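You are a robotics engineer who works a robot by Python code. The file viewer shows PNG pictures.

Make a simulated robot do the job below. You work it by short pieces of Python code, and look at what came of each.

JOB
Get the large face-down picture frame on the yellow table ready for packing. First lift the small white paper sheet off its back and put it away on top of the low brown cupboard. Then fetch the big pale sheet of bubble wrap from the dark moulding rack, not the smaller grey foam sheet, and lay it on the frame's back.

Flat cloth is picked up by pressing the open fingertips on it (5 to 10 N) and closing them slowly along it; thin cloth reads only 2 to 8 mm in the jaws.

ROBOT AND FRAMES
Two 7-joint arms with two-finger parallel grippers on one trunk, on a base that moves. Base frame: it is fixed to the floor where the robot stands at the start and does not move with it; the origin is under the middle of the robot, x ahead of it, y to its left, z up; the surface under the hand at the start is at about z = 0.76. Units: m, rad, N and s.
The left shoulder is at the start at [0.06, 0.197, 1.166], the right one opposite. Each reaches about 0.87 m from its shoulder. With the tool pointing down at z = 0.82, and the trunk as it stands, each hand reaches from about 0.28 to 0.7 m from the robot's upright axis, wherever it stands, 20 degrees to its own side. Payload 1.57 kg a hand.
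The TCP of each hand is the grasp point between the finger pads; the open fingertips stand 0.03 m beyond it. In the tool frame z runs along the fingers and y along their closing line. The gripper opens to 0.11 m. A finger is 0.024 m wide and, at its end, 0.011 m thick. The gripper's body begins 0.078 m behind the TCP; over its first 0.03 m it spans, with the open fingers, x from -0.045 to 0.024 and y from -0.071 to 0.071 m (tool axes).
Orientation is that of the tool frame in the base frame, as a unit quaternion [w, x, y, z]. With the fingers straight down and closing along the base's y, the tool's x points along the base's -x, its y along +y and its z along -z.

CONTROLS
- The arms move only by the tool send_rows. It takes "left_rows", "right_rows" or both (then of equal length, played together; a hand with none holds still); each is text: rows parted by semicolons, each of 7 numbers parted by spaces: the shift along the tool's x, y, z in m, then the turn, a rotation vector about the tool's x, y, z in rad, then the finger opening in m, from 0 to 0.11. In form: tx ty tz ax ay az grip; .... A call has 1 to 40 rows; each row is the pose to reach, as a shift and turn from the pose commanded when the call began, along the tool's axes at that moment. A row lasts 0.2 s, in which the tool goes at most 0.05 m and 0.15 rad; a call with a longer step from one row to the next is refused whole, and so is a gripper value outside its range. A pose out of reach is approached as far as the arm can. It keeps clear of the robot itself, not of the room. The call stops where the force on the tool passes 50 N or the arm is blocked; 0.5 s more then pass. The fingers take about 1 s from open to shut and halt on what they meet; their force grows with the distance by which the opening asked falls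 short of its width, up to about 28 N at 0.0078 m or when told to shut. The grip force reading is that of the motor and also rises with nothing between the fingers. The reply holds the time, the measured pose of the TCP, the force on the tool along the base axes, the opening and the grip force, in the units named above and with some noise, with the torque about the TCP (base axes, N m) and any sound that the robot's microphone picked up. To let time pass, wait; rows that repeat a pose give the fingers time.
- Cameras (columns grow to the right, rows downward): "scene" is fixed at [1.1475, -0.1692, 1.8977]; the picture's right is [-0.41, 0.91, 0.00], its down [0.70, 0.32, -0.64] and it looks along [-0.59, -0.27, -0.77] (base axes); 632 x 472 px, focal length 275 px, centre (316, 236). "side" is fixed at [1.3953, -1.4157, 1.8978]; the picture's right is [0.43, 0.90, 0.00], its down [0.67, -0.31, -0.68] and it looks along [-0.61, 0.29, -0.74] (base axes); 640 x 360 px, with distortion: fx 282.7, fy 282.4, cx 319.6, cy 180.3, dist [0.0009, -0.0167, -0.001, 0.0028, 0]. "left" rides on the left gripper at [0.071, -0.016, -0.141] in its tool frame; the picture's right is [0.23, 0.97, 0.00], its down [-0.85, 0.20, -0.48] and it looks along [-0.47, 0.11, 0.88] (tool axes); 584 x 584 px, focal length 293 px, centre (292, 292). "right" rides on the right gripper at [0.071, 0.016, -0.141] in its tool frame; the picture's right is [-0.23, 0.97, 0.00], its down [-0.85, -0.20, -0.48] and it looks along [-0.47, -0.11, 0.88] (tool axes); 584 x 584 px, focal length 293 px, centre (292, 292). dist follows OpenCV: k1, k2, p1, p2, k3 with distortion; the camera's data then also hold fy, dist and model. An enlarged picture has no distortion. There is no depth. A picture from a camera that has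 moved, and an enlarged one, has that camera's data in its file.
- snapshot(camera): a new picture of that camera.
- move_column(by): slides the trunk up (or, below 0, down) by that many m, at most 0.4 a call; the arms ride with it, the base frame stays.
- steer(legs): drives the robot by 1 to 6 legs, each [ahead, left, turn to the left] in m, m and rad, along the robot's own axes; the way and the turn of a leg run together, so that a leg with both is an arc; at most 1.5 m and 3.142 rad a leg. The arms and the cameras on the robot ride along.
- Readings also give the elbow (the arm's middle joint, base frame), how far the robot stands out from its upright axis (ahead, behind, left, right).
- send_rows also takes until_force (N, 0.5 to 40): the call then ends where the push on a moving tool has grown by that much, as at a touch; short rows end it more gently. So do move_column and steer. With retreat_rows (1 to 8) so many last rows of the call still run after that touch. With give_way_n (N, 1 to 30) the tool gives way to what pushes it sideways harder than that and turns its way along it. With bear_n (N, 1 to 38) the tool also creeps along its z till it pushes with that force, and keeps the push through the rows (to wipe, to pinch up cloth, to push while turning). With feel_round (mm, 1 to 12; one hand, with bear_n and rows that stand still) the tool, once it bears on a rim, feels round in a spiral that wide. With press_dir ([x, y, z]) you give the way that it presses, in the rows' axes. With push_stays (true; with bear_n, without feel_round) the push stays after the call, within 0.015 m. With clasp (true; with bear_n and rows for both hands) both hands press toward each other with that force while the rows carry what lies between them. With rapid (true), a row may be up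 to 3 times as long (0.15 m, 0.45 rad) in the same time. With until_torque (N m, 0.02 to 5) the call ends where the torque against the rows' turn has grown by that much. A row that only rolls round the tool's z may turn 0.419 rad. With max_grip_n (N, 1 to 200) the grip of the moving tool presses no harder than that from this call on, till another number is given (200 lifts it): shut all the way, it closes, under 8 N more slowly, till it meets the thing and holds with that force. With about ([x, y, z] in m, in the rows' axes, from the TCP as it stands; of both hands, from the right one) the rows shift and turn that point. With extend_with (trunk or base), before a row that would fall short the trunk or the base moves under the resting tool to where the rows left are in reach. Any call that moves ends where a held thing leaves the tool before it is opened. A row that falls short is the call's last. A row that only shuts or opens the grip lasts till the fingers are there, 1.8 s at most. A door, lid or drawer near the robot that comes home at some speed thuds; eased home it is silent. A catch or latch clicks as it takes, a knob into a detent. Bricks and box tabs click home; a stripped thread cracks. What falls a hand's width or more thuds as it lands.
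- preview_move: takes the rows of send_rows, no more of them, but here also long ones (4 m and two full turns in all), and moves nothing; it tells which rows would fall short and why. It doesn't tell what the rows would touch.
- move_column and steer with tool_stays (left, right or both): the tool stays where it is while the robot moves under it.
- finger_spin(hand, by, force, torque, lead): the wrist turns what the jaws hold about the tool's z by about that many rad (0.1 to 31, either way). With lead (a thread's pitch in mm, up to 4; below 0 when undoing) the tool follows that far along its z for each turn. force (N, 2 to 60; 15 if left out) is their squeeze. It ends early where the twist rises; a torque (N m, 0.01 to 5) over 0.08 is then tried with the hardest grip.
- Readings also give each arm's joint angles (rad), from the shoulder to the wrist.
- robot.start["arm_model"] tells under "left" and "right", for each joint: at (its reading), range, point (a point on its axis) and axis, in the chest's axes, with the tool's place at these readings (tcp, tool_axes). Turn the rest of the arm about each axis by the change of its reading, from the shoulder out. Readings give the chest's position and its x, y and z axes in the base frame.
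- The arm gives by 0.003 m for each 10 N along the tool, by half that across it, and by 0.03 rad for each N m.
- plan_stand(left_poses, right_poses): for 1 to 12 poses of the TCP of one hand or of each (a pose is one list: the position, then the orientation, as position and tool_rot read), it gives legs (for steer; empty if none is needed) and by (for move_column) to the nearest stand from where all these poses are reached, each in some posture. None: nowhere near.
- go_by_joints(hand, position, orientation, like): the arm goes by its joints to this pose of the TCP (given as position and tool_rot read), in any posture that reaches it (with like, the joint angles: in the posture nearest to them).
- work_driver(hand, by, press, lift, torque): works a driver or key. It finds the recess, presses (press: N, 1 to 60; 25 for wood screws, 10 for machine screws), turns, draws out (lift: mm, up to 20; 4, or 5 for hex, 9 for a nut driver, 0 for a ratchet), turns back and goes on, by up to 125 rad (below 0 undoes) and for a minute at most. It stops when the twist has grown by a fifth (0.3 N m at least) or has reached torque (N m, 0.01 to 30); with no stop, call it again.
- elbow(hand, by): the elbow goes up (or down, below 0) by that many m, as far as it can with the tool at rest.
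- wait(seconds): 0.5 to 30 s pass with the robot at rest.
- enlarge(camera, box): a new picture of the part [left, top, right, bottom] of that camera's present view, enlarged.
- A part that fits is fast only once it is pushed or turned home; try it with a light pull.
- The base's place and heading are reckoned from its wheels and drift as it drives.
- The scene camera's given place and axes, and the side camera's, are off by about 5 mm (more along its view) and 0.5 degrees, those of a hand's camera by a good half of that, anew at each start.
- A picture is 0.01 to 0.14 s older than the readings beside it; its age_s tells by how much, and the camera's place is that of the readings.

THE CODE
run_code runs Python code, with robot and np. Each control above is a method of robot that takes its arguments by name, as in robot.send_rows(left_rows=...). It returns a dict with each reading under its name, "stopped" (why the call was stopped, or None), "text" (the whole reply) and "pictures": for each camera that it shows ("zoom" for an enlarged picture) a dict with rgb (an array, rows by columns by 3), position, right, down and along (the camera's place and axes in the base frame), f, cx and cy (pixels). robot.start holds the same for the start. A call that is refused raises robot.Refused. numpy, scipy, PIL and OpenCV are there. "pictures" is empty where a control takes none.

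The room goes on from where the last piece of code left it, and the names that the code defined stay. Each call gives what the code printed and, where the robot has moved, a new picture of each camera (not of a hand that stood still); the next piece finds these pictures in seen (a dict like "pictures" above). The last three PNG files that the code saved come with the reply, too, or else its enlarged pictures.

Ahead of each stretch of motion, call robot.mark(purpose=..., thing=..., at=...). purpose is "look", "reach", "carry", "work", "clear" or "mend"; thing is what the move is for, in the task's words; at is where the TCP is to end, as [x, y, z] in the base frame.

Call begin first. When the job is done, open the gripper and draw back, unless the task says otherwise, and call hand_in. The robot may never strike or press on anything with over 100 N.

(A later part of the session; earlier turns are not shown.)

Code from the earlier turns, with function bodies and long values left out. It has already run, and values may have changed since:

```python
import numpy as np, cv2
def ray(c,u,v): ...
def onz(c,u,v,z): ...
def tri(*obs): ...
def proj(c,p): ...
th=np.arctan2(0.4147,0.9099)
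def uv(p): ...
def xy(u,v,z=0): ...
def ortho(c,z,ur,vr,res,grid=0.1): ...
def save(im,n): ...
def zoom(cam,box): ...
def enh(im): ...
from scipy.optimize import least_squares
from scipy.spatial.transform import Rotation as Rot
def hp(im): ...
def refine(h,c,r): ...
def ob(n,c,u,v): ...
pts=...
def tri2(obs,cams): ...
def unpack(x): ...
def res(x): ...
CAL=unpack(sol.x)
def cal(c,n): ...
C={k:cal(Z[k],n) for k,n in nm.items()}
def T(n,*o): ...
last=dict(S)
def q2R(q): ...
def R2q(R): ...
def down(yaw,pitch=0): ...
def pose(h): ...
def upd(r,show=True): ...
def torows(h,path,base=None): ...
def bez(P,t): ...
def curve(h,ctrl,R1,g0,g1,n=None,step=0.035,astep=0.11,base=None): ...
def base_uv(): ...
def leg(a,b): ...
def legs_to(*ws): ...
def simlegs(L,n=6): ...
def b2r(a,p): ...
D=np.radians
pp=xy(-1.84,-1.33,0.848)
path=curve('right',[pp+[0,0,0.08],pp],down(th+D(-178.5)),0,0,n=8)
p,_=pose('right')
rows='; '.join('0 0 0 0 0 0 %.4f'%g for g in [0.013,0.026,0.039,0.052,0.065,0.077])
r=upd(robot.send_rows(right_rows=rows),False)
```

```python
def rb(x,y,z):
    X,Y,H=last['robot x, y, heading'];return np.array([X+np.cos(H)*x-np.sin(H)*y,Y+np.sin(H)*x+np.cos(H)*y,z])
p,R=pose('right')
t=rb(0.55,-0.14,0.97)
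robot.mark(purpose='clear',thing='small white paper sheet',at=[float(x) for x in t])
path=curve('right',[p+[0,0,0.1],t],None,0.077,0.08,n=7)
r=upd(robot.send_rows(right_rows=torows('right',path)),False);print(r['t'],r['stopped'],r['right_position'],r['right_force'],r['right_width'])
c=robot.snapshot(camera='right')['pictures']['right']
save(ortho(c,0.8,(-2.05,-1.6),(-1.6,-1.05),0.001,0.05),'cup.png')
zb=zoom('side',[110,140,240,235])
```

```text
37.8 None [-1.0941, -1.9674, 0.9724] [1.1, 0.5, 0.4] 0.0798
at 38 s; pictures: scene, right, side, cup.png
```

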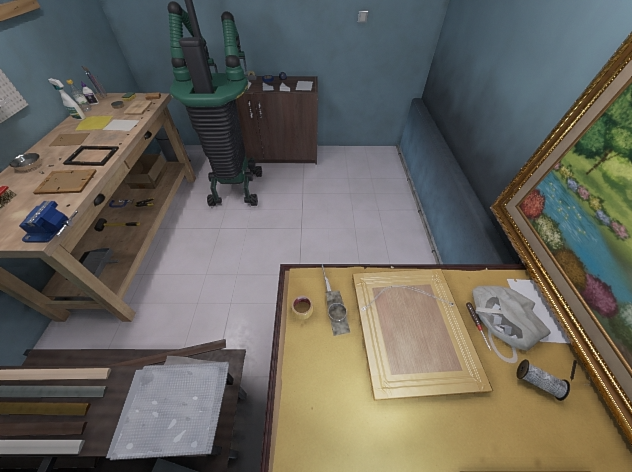

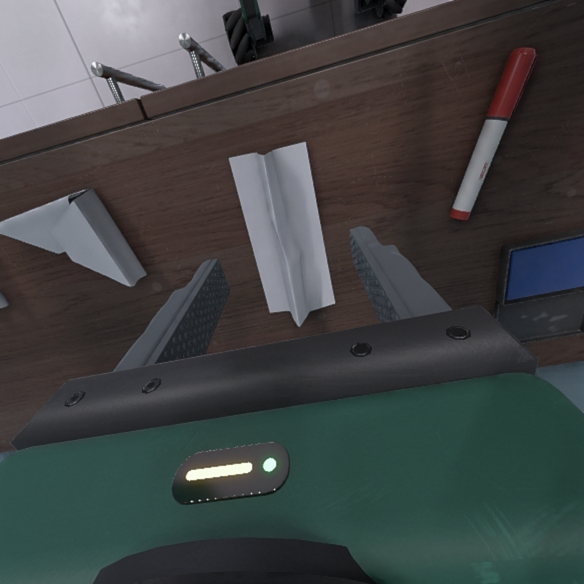

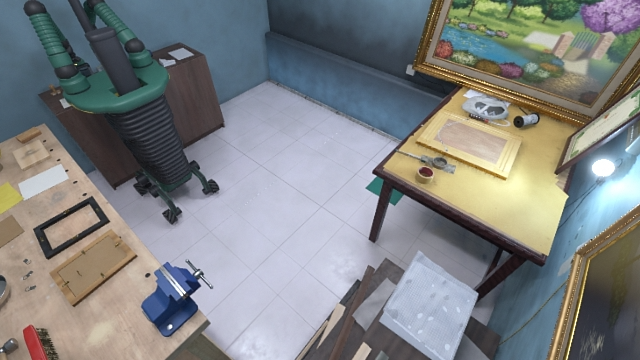

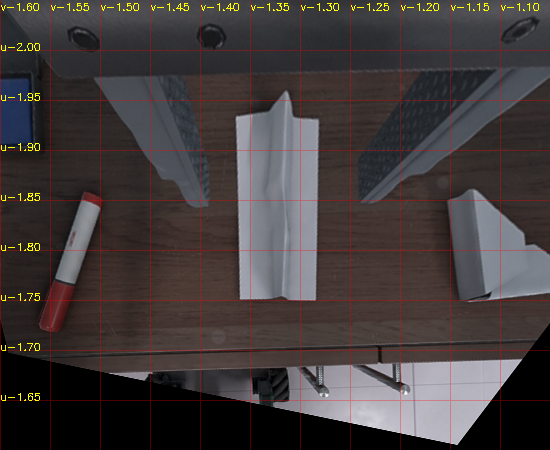

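```python
def brief(r):
    print('t',r['t'],'stopped',r['stopped'])
    for h in('left','right'): print(' ',h,uv(np.array(r[h+'_position'])),r[h+'_force'],r.get(h+'_mean force'),r[h+'_width'],r[h+'_grip_force'])
    print('  ',r['text'].split('chest axes')[1].split('\n')[1:],r['trunk travel left (down, up)'])
t=xy(-1.84,-1.322,0.834)
robot.mark(purpose='mend',thing='small white paper sheet',at=[float(t[0]),float(t[1]),0.83])
path=curve('right',[t+[0,0,0.1],t],None,0.08,0.036,n=9)
r=upd(robot.send_rows(right_rows=torows('right',path)),False);brief(r)
gs=[0.036]*6+list(np.linspace(0.044,0.086,6))
r=upd(robot.send_rows(right_rows='; '.join('0 0 0 0 0 0 %.4f'%g for g in gs),bear_n=6),False);brief(r)
```

```text
t 40.0 stopped None
  left [-1.6161 -1.5609  0.9723] [0.6, 0.6, -0.1] None 0.1098 0.0
  right [-1.8391 -1.3232  0.8304] [-0.2, -0.1, 0.9] None 0.0359 0.0
   [] [-0.661, 0.329]
t 43.8 stopped None
  left [-1.6157 -1.5611  0.9724] [0.9, 0.6, 1.1] [-0.12, 0.11, 0.06] 0.1098 0.1
  right [-1.8402 -1.3226  0.8304] [-0.3, -0.1, 5.5] [-0.01, 0.15, 5.71] 0.0856 0.0
   [] [-0.661, 0.329]
at 44 s; pictures: scene, right, side
```

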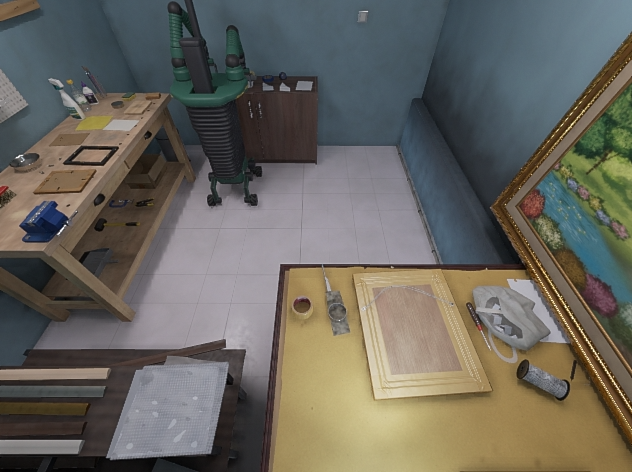

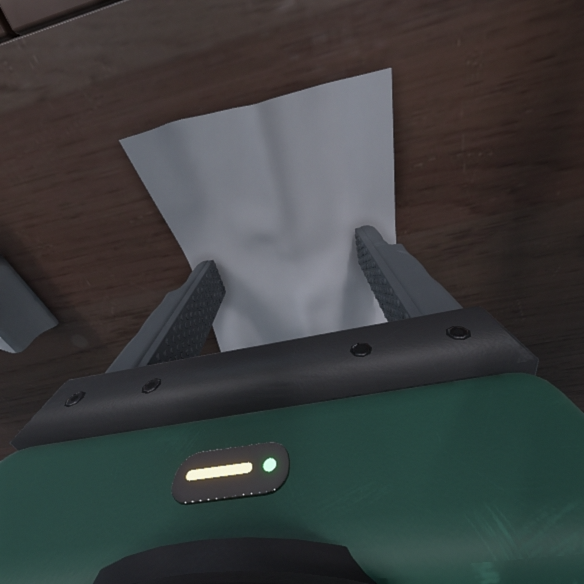

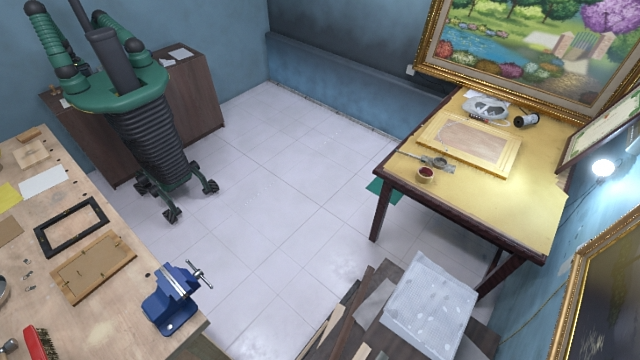

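```python
p,R=pose('right')
t=rb(0.52,-0.14,0.97)
robot.mark(purpose='clear',thing='small white paper sheet',at=[float(x) for x in t])
path=curve('right',[p+[0,0,0.12],t],None,0.086,0.086,n=7)
r=upd(robot.send_rows(right_rows=torows('right',path)),False);brief(r)
c=robot.snapshot(camera='left')['pictures']['left']
def tob(p):
    X,Y,H=last['robot x, y, heading'];d=np.array(p)-[X,Y,0];return np.array([np.cos(H)*d[0]+np.sin(H)*d[1],-np.sin(H)*d[0]+np.cos(H)*d[1],d[2]])
print('wheel fronts',tob(onz(c,333,141,0.05)),tob(onz(c,200,106,0.05)))
for z in(0.15,0.3,0.5,0.65): print('bellows',z,tob(onz(c,265,104,z)))
save(c['rgb'],'l.png');save(zb['rgb'],'b.png')
```

```text
t 45.7 stopped None
  left [-1.616  -1.561   0.9723] [0.4, 0.0, -0.2] None 0.1098 0.1
  right [-1.7809 -1.3352  0.968 ] [0.7, 0.4, 0.4] None 0.0859 0.1
   [] [-0.661, 0.329]
wheel fronts [0.2921 0.2101 0.05  ] [ 0.2923 -0.2154  0.05  ]
bellows 0.15 [ 0.2476 -0.0126  0.15  ]
bellows 0.3 [0.2554 0.0014 0.3   ]
bellows 0.5 [0.2659 0.0201 0.5   ]
bellows 0.65 [0.2738 0.0341 0.65  ]
at 46 s; pictures: scene, right, side, l.png, b.png
```

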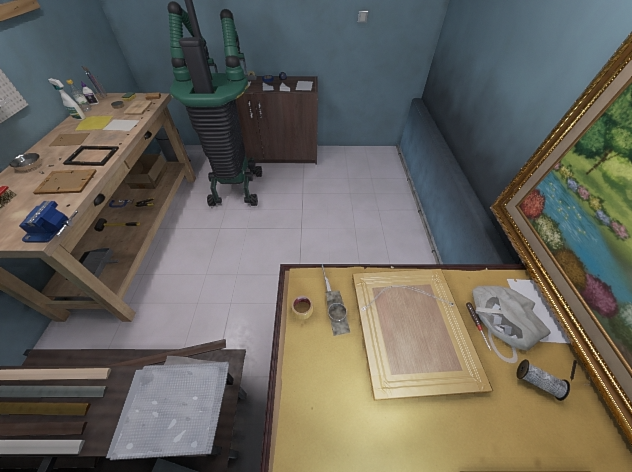

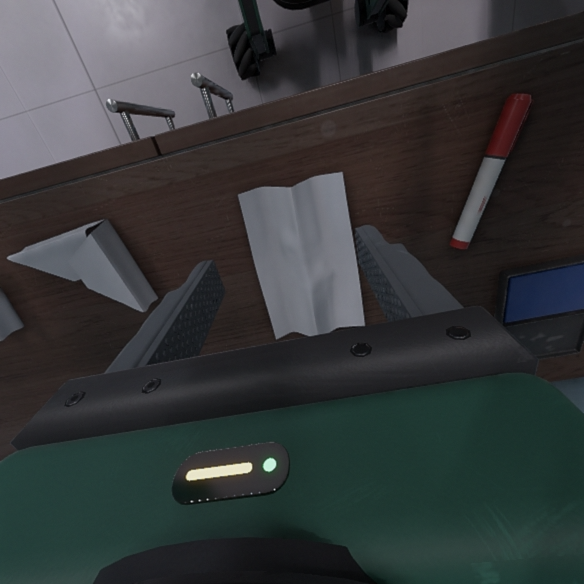

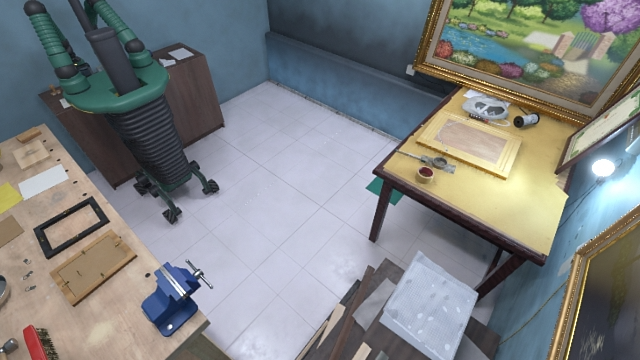

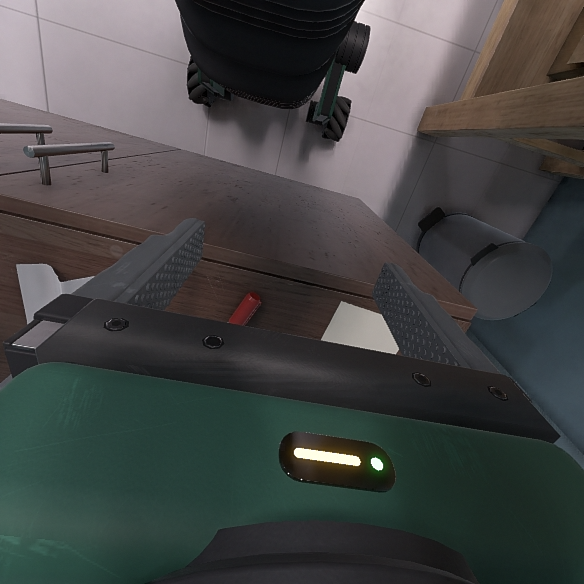

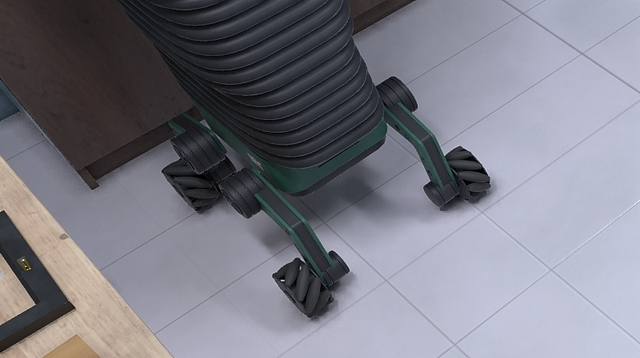

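```python
L=legs_to((-0.72,-1.25,D(80)),(0.0,-1.21,D(1)));print(L)
for a in simlegs(L): print(a.round(2),[b2r(a,p).round(2).tolist() for p in [(0.30,0.27),(0.30,-0.27),(-0.32,0.27),(-0.32,-0.27),(0.6,-0.14)]])
robot.mark(purpose='reach',thing='big pale sheet of bubble wrap',at=[float(x) for x in xy(0.69,-1.33,0.625)])
r=upd(robot.steer(legs=L));print(base_uv())
```

```text
[[-0.24285117996868835, -0.6062157745075124, -1.8052846796348114], [0.6215481897303957, -0.47383871057477905, -1.3788101090755198]]
[-1.25 -1.44 -3.08] [[-1.54, -1.73], [-1.57, -1.19], [-0.92, -1.69], [-0.95, -1.15], [-1.86, -1.34]]
[-1.2  -1.35 -3.38] [[-1.56, -1.54], [-1.43, -1.01], [-0.96, -1.69], [-0.83, -1.16], [-1.75, -1.07]]
[-1.13 -1.27 -3.68] [[-1.53, -1.35], [-1.25, -0.88], [-0.99, -1.67], [-0.72, -1.2], [-1.57, -0.84]]
[-1.03 -1.22 -3.98] [[-1.44, -1.17], [-1.03, -0.81], [-1.02, -1.64], [-0.62, -1.28], [-1.33, -0.68]]
[-0.93 -1.2  -4.29] [[-1.3, -1.03], [-0.81, -0.81], [-1.04, -1.6], [-0.55, -1.38], [-1.05, -0.59]]
[-0.82 -1.21 -4.59] [[-1.13, -0.94], [-0.59, -0.88], [-1.05, -1.56], [-0.51, -1.49], [-0.76, -0.59]]
[-0.72 -1.25 -4.89] [[-0.93, -0.91], [-0.4, -1.0], [-1.04, -1.52], [-0.51, -1.61], [-0.48, -0.68]]
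[-0.61 -1.17 -5.12] [[-0.75, -0.79], [-0.25, -1.0], [-0.99, -1.36], [-0.49, -1.57], [-0.25, -0.68]]
[-0.5  -1.12 -5.35] [[-0.54, -0.72], [-0.1, -1.04], [-0.9, -1.22], [-0.47, -1.54], [-0.03, -0.72]]
[-0.37 -1.1  -5.58] [[-0.31, -0.7], [0.04, -1.11], [-0.79, -1.1], [-0.44, -1.51], [0.18, -0.82]]
[-0.24 -1.11 -5.81] [[-0.09, -0.73], [0.15, -1.21], [-0.65, -1.02], [-0.4, -1.5], [0.36, -0.96]]
[-0.11 -1.15 -6.04] [[0.11, -0.81], [0.24, -1.33], [-0.49, -0.96], [-0.36, -1.49], [0.5, -1.13]]
[ 0.   -1.21 -6.27] [[0.3, -0.93], [0.3, -1.47], [-0.32, -0.95], [-0.32, -1.49], [0.6, -1.34]]
t: 54.6
left_position: [0.733, -0.7807, 0.9713]
left_tool_rot: [-0.001, -0.271, 0.963, -0.001]
left_force: [0.1, -0.3, 0.5]
left_moment: [0.02, 0.01, 0.0]
left_width: 0.1098
left_grip_force: 0.1
left_joint angles: [-0.347, 0.29, -0.026, 2.264, 0.012, 0.588, 0.311]
left_elbow: [0.5341, -0.8309, 1.4529]
right_position: [0.9831, -0.9019, 0.9668]
right_tool_rot: [0.0, -0.256, 0.967, 0.0]
right_force: [0.1, 0.6, 0.2]
right_moment: [0.0, 0.0, -0.01]
right_width: 0.0859
right_grip_force: 0.0
right_joint angles: [-0.136, 0.625, -0.014, 1.695, 0.01, 0.82, 0.148]
right_elbow: [0.7852, -1.0586, 1.3982]
trunk travel left (down, up): [-0.661, 0.329]
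robot x, y, heading: [0.4695, -1.0612, 0.549]
stands out: [0.567, 0.322, 0.307, 0.295]
chest position: [0.4704, -1.0538, 1.1646]
chest axes: [[0.8528, 0.5223, -0.0024], [-0.5223, 0.8528, 0.0004], [0.0023, 0.0009, 1.0]]
cut short: leg 1, 2
[-0.0129 -1.1603  0.1214]
at 55 s; pictures: scene, right, left, side
```

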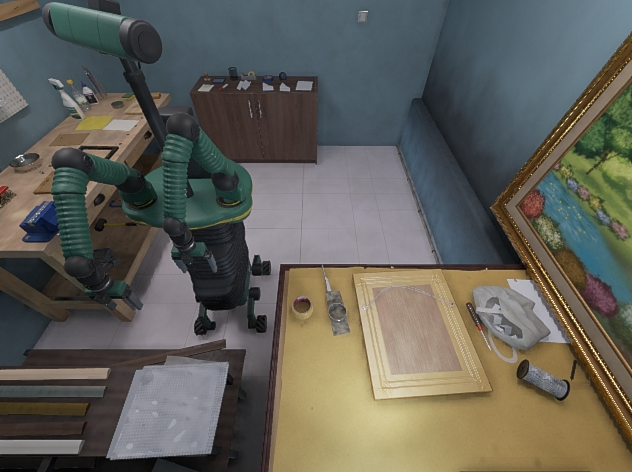

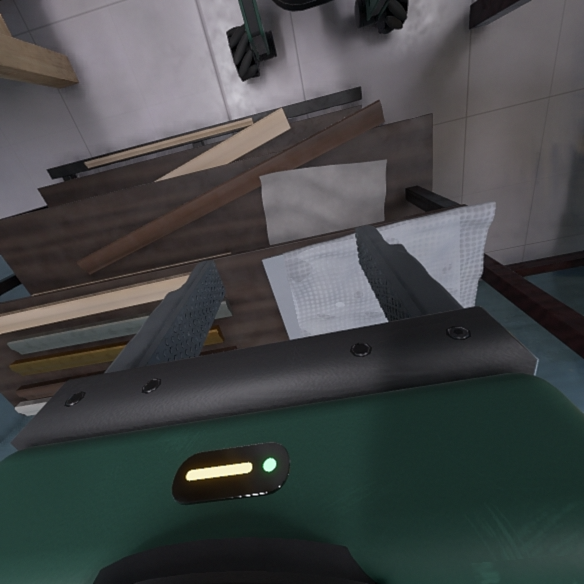

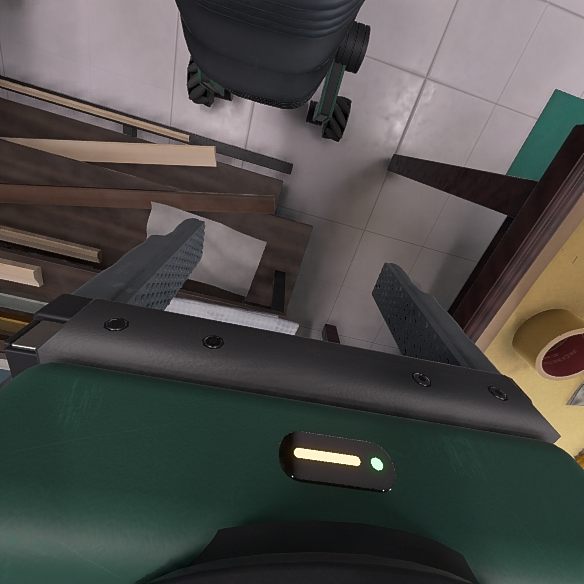

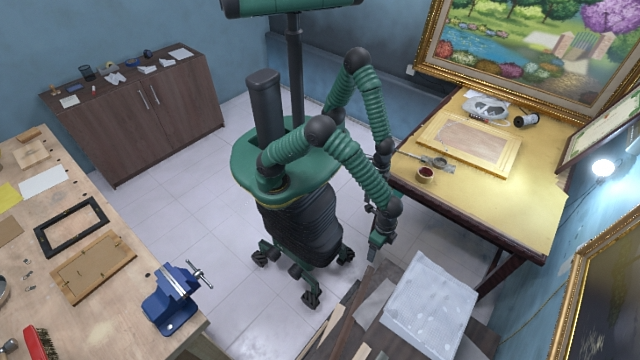

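```python
cr,cl=seen['right'],seen['left']
zr1=zoom('right',[245,215,385,355]);zr2=zoom('right',[380,180,520,320]);zl1=zoom('left',[150,200,330,380])
print('shelf corner',uv(onz(cr,433,113,0.355)),uv(onz(cl,313,225,0.355)),'true 0.4734 -1.0079')
T('shelf',(cr,433,113),(cl,313,225))
T('foam',(cr,259,176),(cl,152,202));print('true 0.5165 -1.4091 0.378')
print('board',uv(onz(cr,262,260,0.5896)),'true 0.6406 -1.4161')
T('wrapcorner',(cr,495,202),(cl,299,323));print('true 0.6126 -1.0115 0.613')
```

```text
shelf corner [ 0.4548 -0.9054  0.355 ] [ 0.453  -0.9146  0.355 ] true 0.4734 -1.0079
shelf [ 0.4521 -0.9146  0.3703] 0.0036
foam [ 0.5254 -1.3055  0.3885] 0.0004
true 0.5165 -1.4091 0.378
board [ 0.6521 -1.3049  0.5896] true 0.6406 -1.4161
wrapcorner [ 0.5913 -0.9066  0.6181] 0.0037
true 0.6126 -1.0115 0.613
at 55 s; pictures: 052_zoom.png, 053_zoom.png, 054_zoom.png
```

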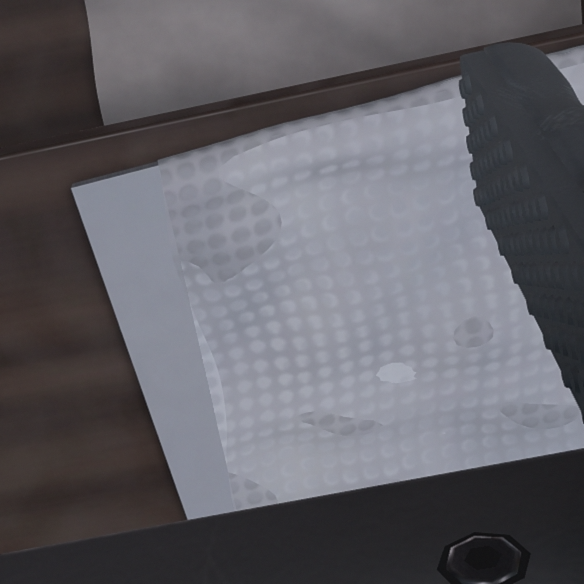

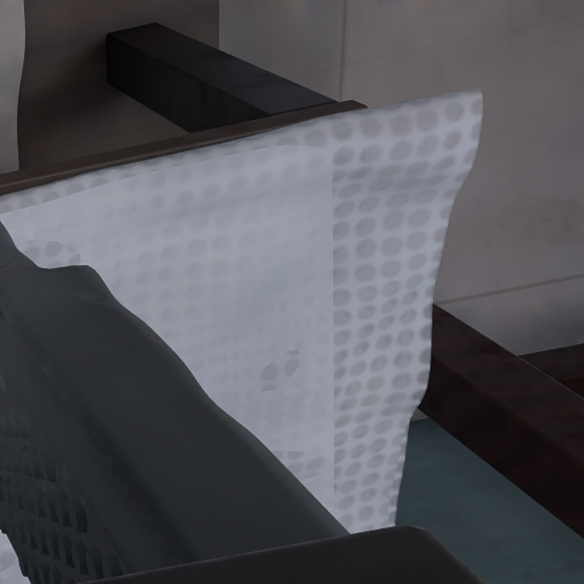

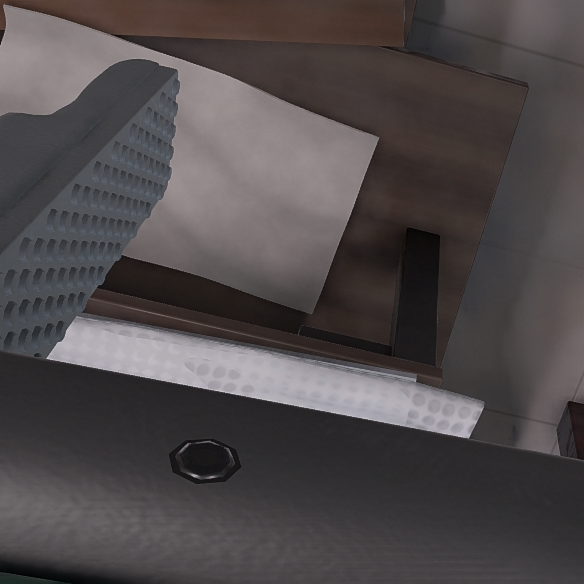

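```python
def tcam(c,x):
    # odometry frame -> true frame; x = du,dv,dpsi about the robot's place
    X,Y,H=last['robot x, y, heading'];o=np.array([X,Y,0]);R=Rot.from_rotvec([0,0,x[2]]).as_matrix()
    c=dict(c);c['position']=R@(c['position']-o)+o+xy(x[0],x[1],0)
    for k in('right','down','along'):c[k]=R@c[k]
    return c
corr=[(tri2(pts['shelf'],CAL),[(cr,433,113),(zl1,528,86)]),
(tri2(pts['foam'],CAL),[(cr,259,176),(zl1,5,5)]),
(tri2(pts['board'],CAL),[(zr1,71,187)]),
(xy(0.6126,-1.0115,0.6131),[(zr2,481,90),(zl1,485,403)]),
(xy(0.631,-1.3752,0.6154),[(zr1,158,159)])]
def fitdrift(corr):
    f=lambda x:np.concatenate([(proj(tcam(c,x),p)-[u,v])/c['f']*293 for p,ob_ in corr for c,u,v in ob_])
    s=least_squares(f,np.zeros(3));print('drift',s.x,'res',s.fun.round(1));return s.x
dx=fitdrift(corr);print('true base',base_uv()+dx)
tr,tl=tcam(cr,dx),tcam(cl,dx)
T('rail end',(tr,361,87),(tl,292,165),(C[14],328,115))
T('rail end',(tr,361,87),(tl,292,165))
T('top shelf corner',(tcam(zr2,dx),368,108),(tcam(zl1,dx),443,379))
T('slab +v corner',(tcam(zr2,dx),332,143),(tcam(zl1,dx),417,380))
for z in(0.585,): print('shelf edge',uv(onz(tcam(zr1,dx),0,160,z)),uv(onz(tcam(zr2,dx),368,108,z)),uv(onz(C[10],168,357,z)),uv(onz(C[12],0,202,z)))
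print('slab far',uv(onz(C[15],61,418,0.5896)),'wrap far',uv(onz(C[15],74,427,0.595)))
zs=zoom('side',[290,255,400,345])
```

```text
drift [ 0.0021 -0.0656 -0.0706] res [-1.5  0.2  2.1 -0.1  0.4 -0.2  1.9 -0.4  0.2 -0.7 -1.7 -0.5  1.5  0.6
 -1.3  2.1]
true base [-0.0108 -1.2259  0.0507]
rail end [ 0.3728 -1.0957  0.0555] 0.0049
rail end [ 0.3724 -1.0976  0.0803] 0.0023
top shelf corner [ 0.6186 -1.0405  0.5891] 0.0016
slab +v corner [ 0.6295 -1.0546  0.5852] 0.0044
shelf edge [ 0.6241 -1.4461  0.585 ] [ 0.6214 -1.037   0.585 ] [ 0.6232 -1.4503  0.585 ] [ 0.6217 -1.475   0.585 ]
slab far [ 0.9391 -1.3975  0.5896] wrap far [ 0.946  -1.3782  0.595 ]
at 55 s; pictures: 055_zoom.png
```

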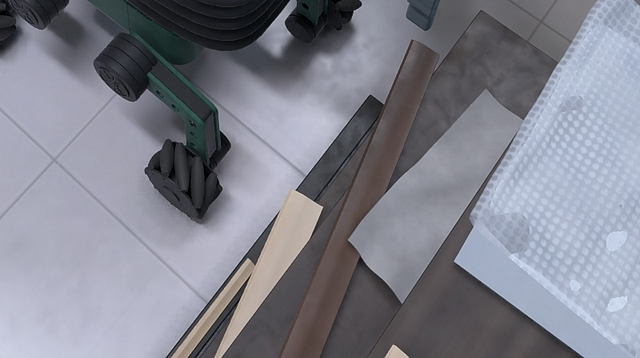

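```python
r=upd(robot.move_column(by=-0.25))
```

```text
t: 58.2
left_position: [0.7321, -0.7827, 0.7222]
left_tool_rot: [-0.001, -0.271, 0.963, -0.001]
left_force: [1.0, -0.4, -0.1]
left_moment: [0.01, 0.01, 0.02]
left_width: 0.1098
left_grip_force: 0.1
left_joint angles: [-0.349, 0.29, -0.028, 2.264, 0.014, 0.588, 0.311]
left_elbow: [0.5356, -0.8291, 1.2041]
right_position: [0.984, -0.9033, 0.7191]
right_tool_rot: [0.001, -0.256, 0.967, 0.0]
right_force: [-0.3, 0.2, -0.6]
right_moment: [0.03, -0.01, -0.04]
right_width: 0.0859
right_grip_force: 0.1
right_joint angles: [-0.136, 0.625, -0.016, 1.695, 0.012, 0.819, 0.147]
right_elbow: [0.7845, -1.0604, 1.1476]
trunk travel left (down, up): [-0.411, 0.579]
robot x, y, heading: [0.4694, -1.0611, 0.549]
stands out: [0.566, 0.322, 0.307, 0.295]
chest position: [0.4691, -1.0536, 0.9161]
chest axes: [[0.8527, 0.5224, -0.0022], [-0.5224, 0.8527, 0.0002], [0.002, 0.001, 1.0]]
at 58 s; pictures: scene, right, left, side
```

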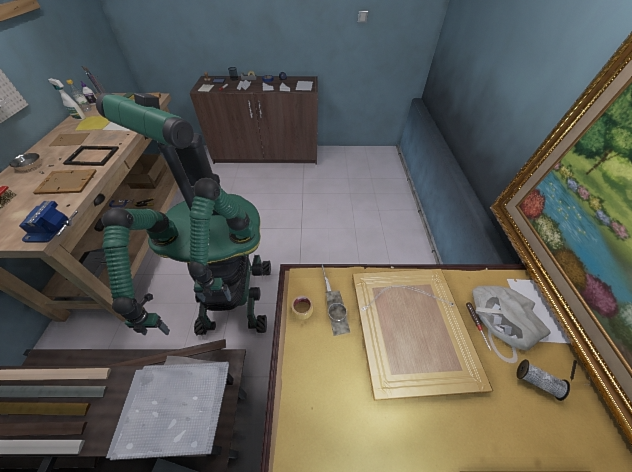

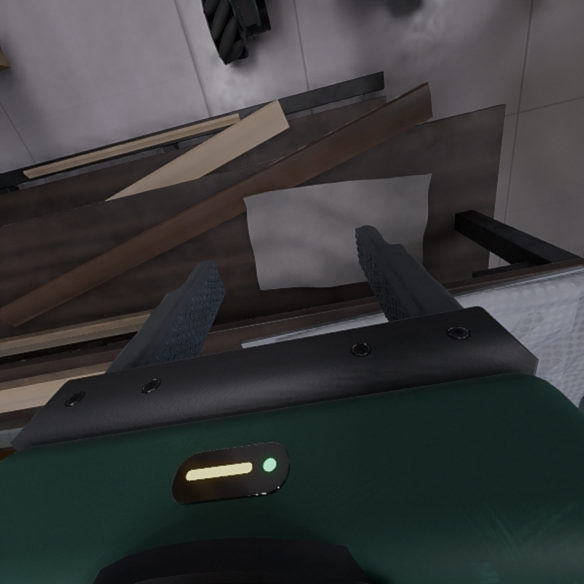

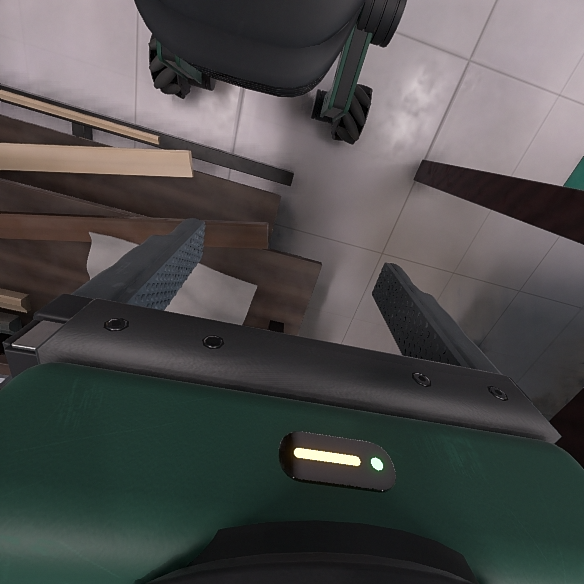

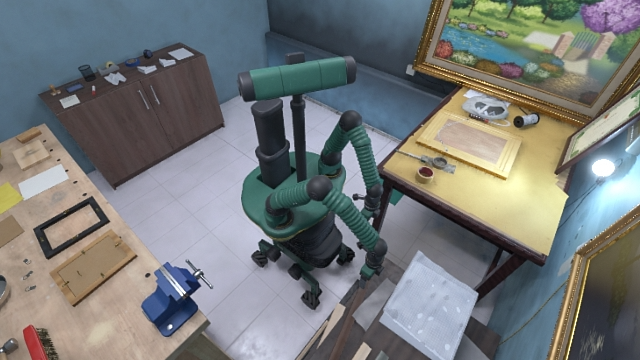

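```python
zr3=zoom('right',[230,270,370,380]);zr4=zoom('right',[420,230,584,350])
def t2o(u,v,z,dx_=None):
    x=dx if dx_ is None else dx_
    R=Rot.from_rotvec([0,0,-x[2]]).as_matrix()
    return R@(xy(u,v,z)-Oref-xy(x[0],x[1],0))+Oref
def o2t(p):
    R=Rot.from_rotvec([0,0,dx[2]]).as_matrix();return uv(R@(np.array(p)-Oref)+Oref+xy(dx[0],dx[1],0))
Oref=np.array(last['robot x, y, heading'][:2]+[0])
yawW=th+D(3)-dx[2]
for uu in(0.66,0.675,0.69):
    pl=t2o(uu-0.006,-1.11,0.625);pr=t2o(uu+0.006,-1.335,0.625)
    print(tob(pl),tob(pr))
    print(robot.plan_stand(left_poses=[list(pl)+R2q(down(yawW-np.pi/2))],right_poses=[list(pr)+R2q(down(yawW+np.pi/2))])['text'])
for x in(0.63,0.645,0.66,0.675):
    print(x,robot.preview_move(left_rows=torows('left',[(rb(x,0.09,0.625),down(yawW-np.pi/2),0.07)]),right_rows=torows('right',[(rb(x,-0.14,0.625),down(yawW+np.pi/2),0.07)]))['text'])
```

```text
[0.6699 0.0819 0.625 ] [ 0.6704 -0.1434  0.625 ]
legs: [[0.075, 0.0, 0.0]]
by: 0.0
[0.6848 0.0812 0.625 ] [ 0.6854 -0.1442  0.625 ]
legs: [[0.075, 0.0, 0.0]]
by: 0.0
[0.6998 0.0804 0.625 ] [ 0.7004 -0.1449  0.625 ]
legs: [[0.075, 0.0, 0.0]]
by: 0.0
0.63 every row is in reach
0.645 every row is in reach
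0.66 every row is in reach
0.675 every row is in reach
at 58 s; pictures: scene, side, 058_zoom.png, 059_zoom.png
```

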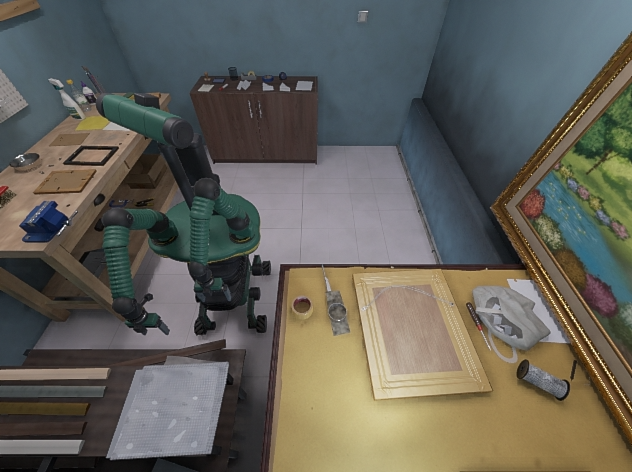

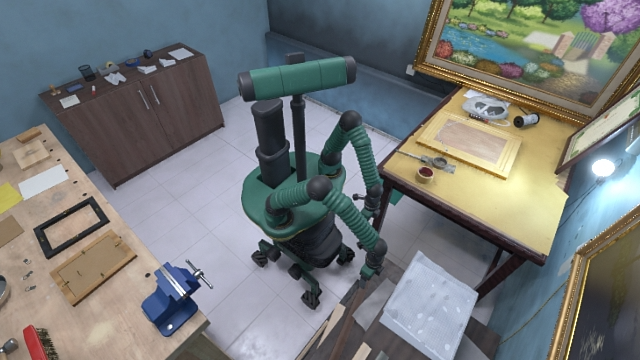

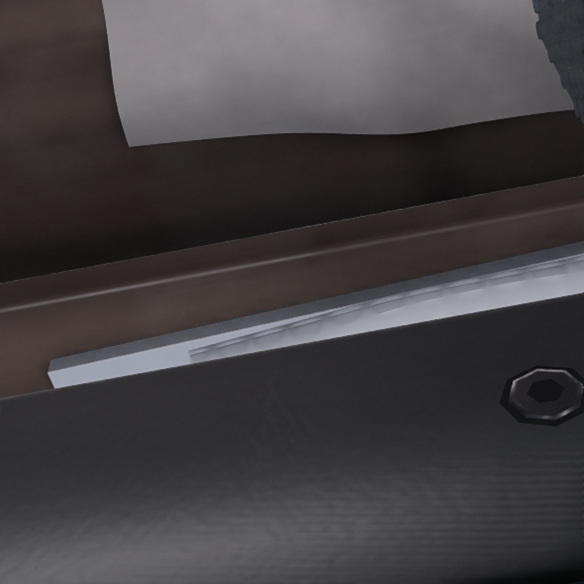

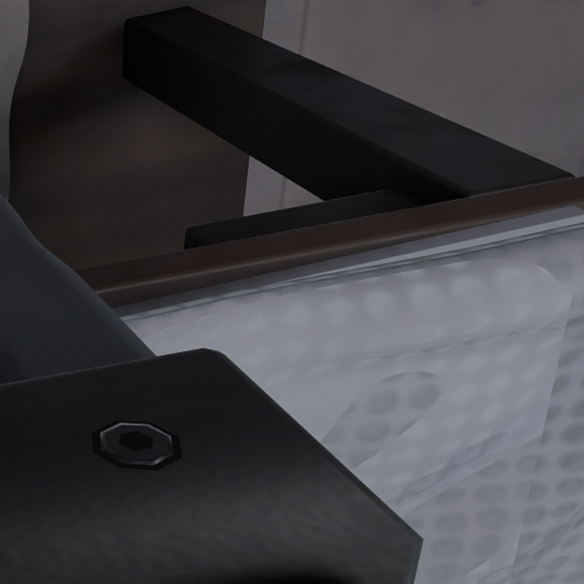

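```python
pl=t2o(0.688,-1.115,0.665);pr=t2o(0.700,-1.335,0.665)
robot.mark(purpose='reach',thing='big pale sheet of bubble wrap',at=[float(pr[0]),float(pr[1]),0.622])
r=upd(robot.steer(legs=[[0.043,-0.025,0]]),False);brief(r);print(base_uv(),tob(pl),tob(pr))
def both(pL,pR): return dict(left_rows=torows('left',pL),right_rows=torows('right',pR))
pL=curve('left',[pl+[0,0,0.07],pl],down(yawW-np.pi/2),0.11,0.08,n=16)
pR=curve('right',[pr+[0,0,0.06],pr],down(yawW+np.pi/2),0.086,0.08,n=16)
pv=robot.preview_move(**both(pL,pR))['text'];print(pv)
if r['stopped'] is None and 'every row' in pv:
    r=upd(robot.send_rows(**both(pL,pR)))
```

```text
t 59.6 stopped None
  left [ 0.3882 -1.0345  0.7204] [-0.5, 0.2, 0.0] None 0.1098 0.1
  right [ 0.5676 -1.2474  0.717 ] [-0.1, 0.5, -1.2] None 0.0859 0.2
   [] [-0.411, 0.579]
[ 0.0341 -1.1751  0.1234] [0.6588 0.0943 0.665 ] [ 0.6592 -0.126   0.665 ]
every row is in reach
t: 64.2
left_position: [1.0301, -0.6309, 0.6669]
left_tool_rot: [-0.003, 0.487, 0.873, 0.0]
left_force: [0.0, 0.5, 0.2]
left_moment: [0.01, -0.01, -0.02]
left_width: 0.0787
left_grip_force: 0.1
left_joint angles: [-0.082, 1.232, 0.272, 0.714, -0.278, 1.222, -1.295]
left_elbow: [0.7425, -0.7245, 0.9889]
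right_position: [1.1466, -0.8168, 0.6666]
right_tool_rot: [0.0, 0.872, -0.489, 0.001]
right_force: [-0.6, 0.1, -1.0]
right_moment: [-0.02, -0.01, 0.03]
right_width: 0.0801
right_grip_force: 0.1
right_joint angles: [-0.005, 1.203, 0.297, 0.78, -0.302, 1.187, -1.34]
right_elbow: [0.9195, -1.0194, 0.9933]
left joints allow a turn about the tool's z of: [1.745, -4.538]
right joints allow a turn about the tool's z of: [4.712, -1.745]
trunk travel left (down, up): [-0.411, 0.579]
robot x, y, heading: [0.5183, -1.0551, 0.551]
stands out: [0.716, 0.332, 0.294, 0.306]
chest position: [0.52, -1.0518, 0.9153]
chest axes: [[0.8526, 0.5225, -0.0036], [-0.5226, 0.8526, 0.0002], [0.0031, 0.0017, 1.0]]
at 64 s; pictures: scene, right, left, side
```

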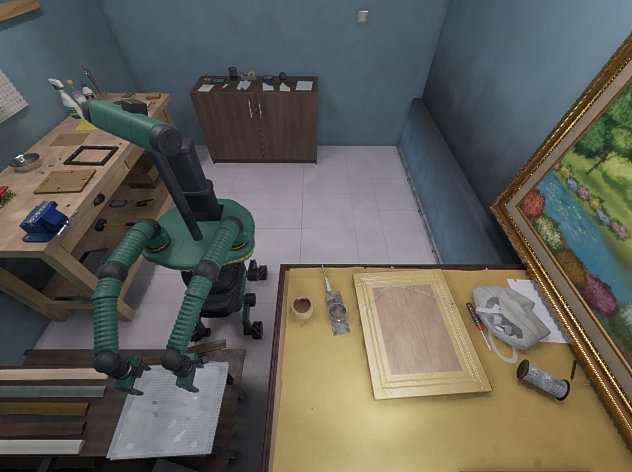

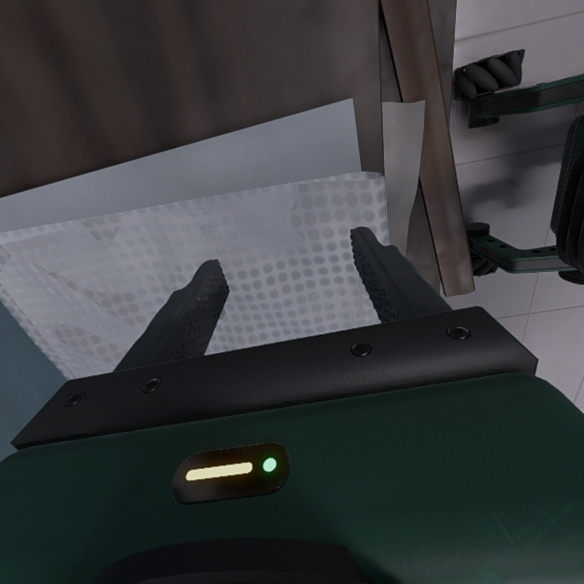

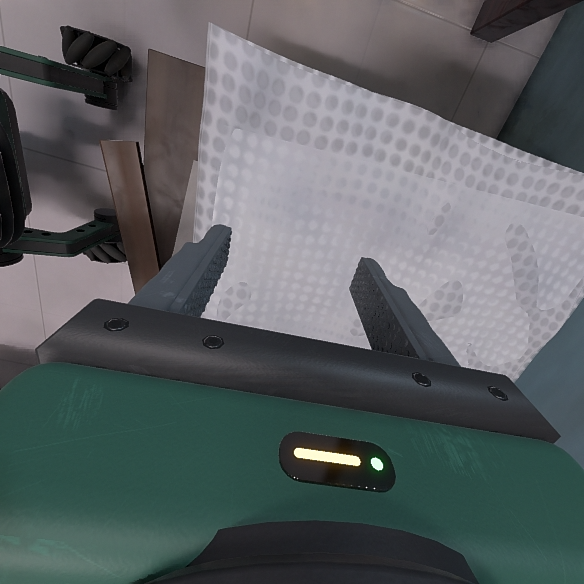

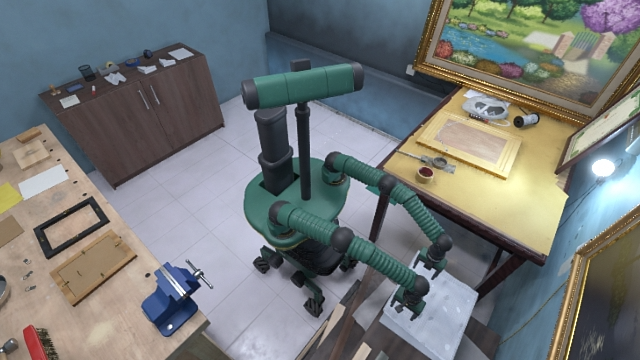

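```python
cr1,cl1=seen['right'],seen['left']
print('slab corner',o2t(onz(cr1,353,98,0.5896)),'wrap corner',o2t(onz(cl1,209,22,0.613)),o2t(onz(cr1,383,174,0.615)))
print('hands',o2t(last['left_position']),o2t(last['right_position']))
zs=list(np.arange(0.005,0.036,0.005))+list(np.arange(0.038,0.056,0.003))
rows='; '.join('0 0 %.4f 0 0 0 0.08'%z for z in zs)
r=upd(robot.send_rows(left_rows=rows,right_rows=rows,until_force=2.5));
za=zoom('scene',[90,330,260,472]);zb=zoom('side',[365,235,495,360])
```

```text
slab corner [ 0.6463 -1.4187  0.5896] wrap corner [ 0.613  -1.0082  0.613 ] [ 0.6362 -1.3752  0.615 ]
hands [ 0.6873 -1.1158  0.6669] [ 0.7008 -1.3348  0.6666]
t: 66.7
left_position: [1.0303, -0.631, 0.6282]
left_tool_rot: [-0.003, 0.487, 0.873, 0.0]
left_force: [-0.7, 0.1, 0.0]
left_moment: [-0.02, 0.03, 0.0]
left_width: 0.0787
left_grip_force: 0.1
left_joint angles: [-0.086, 1.302, 0.265, 0.696, -0.283, 1.168, -1.295]
left_elbow: [0.7438, -0.723, 0.9673]
right_position: [1.1466, -0.8175, 0.6293]
right_tool_rot: [0.0, 0.872, -0.489, 0.001]
right_force: [-0.4, 0.6, 2.2]
right_moment: [0.01, 0.04, -0.01]
right_width: 0.0801
right_grip_force: 0.1
right_joint angles: [-0.012, 1.281, 0.288, 0.75, -0.307, 1.14, -1.342]
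right_elbow: [0.9281, -1.0183, 0.975]
left joints allow a turn about the tool's z of: [1.745, -4.538]
right joints allow a turn about the tool's z of: [4.712, -1.745]
trunk travel left (down, up): [-0.411, 0.579]
robot x, y, heading: [0.5183, -1.0551, 0.551]
stands out: [0.716, 0.332, 0.294, 0.306]
chest position: [0.5197, -1.052, 0.9153]
chest axes: [[0.8526, 0.5226, -0.0031], [-0.5226, 0.8526, 0.0001], [0.0027, 0.0016, 1.0]]
stopped in row 10 (right hand): the force on the tool changed by as much as was asked; the commanded pose now lies on the row's line, as far along as the tool got
at 67 s; pictures: scene, right, left, side, 073_zoom.png, 074_zoom.png
```

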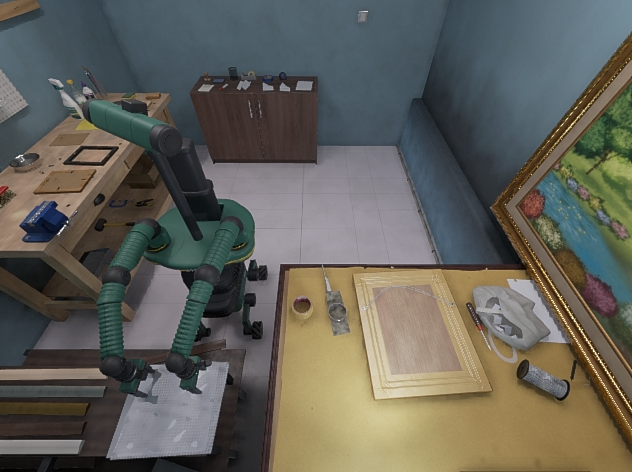

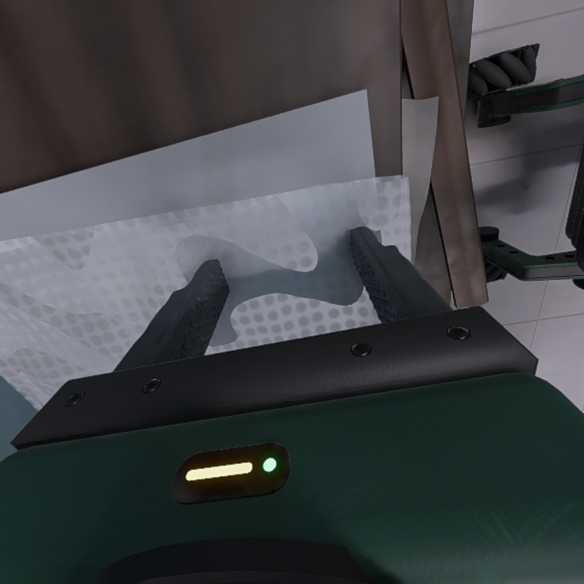

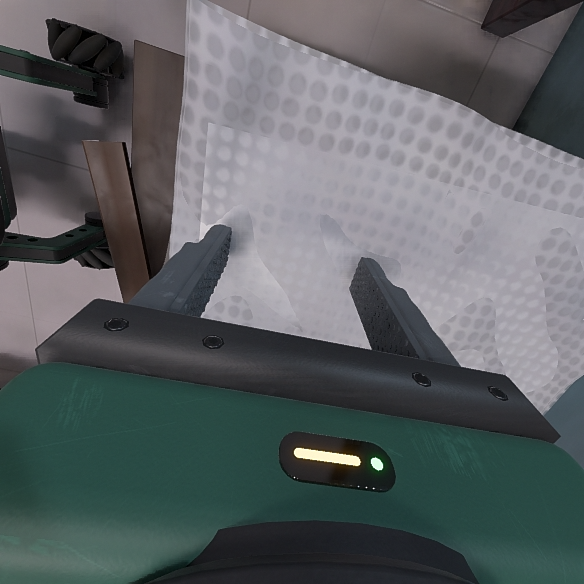

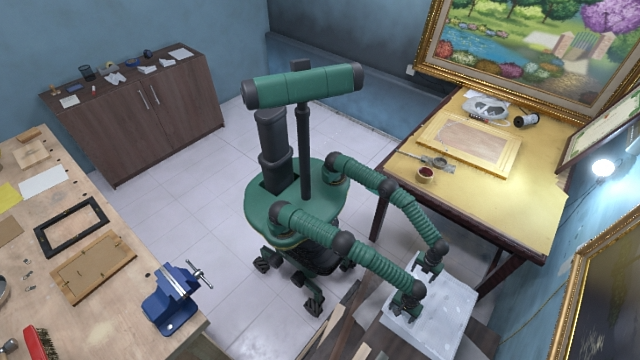

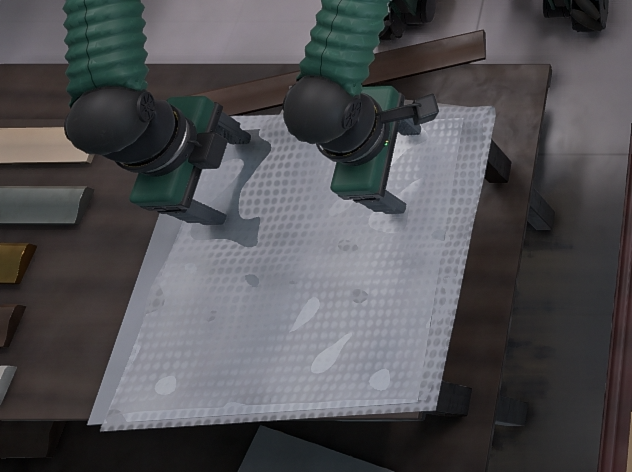

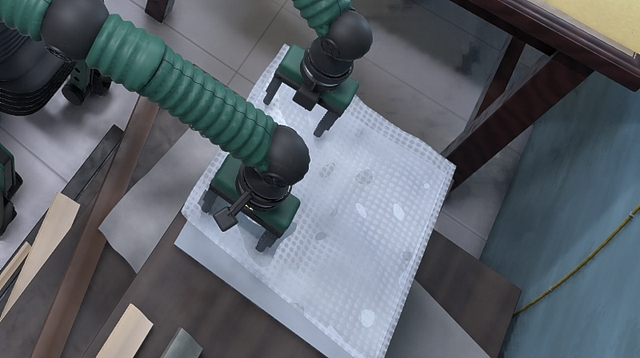

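```python
p,R=pose('left');t=p+R.apply([0.032,0,0])
robot.mark(purpose='reach',thing='big pale sheet of bubble wrap',at=[float(x) for x in t])
rows='; '.join('%.4f 0 %.4f 0 0 0 0.08'%(x,z) for x,z in [(0.001,-0.009),(0.009,-0.016),(0.023,-0.016),(0.031,-0.009),(0.032,-0.001)])
r=upd(robot.send_rows(left_rows=rows),False);brief(r)
gs=[0.08]*5+list(np.linspace(0.075,0,16))+[0]
rows='; '.join('0 0 0 0 0 0 %.4f'%g for g in gs)
r=upd(robot.send_rows(left_rows=rows,right_rows=rows,bear_n=7),False);brief(r)
za=zoom('scene',[90,330,260,472]);zb=zoom('side',[365,235,495,360])
```

```text
t 68.0 stopped None
  left [ 0.6731 -0.9684  0.6305] [-0.1, -0.5, 1.4] None 0.0787 0.1
  right [ 0.7044 -1.2193  0.6294] [-0.2, 0.3, 1.5] None 0.0801 0.0
   [] [-0.411, 0.579]
t 75.6 stopped None
  left [ 0.6729 -0.9685  0.6289] [0.8, -0.9, 7.6] [-0.04, -0.37, 6.7] 0.0183 27.3
  right [ 0.7042 -1.2191  0.6288] [-0.6, 1.7, 6.8] [-0.29, 0.31, 6.57] 0.0097 26.2
   [] [-0.411, 0.579]
at 76 s; pictures: scene, right, left, side, 078_zoom.png, 079_zoom.png
```

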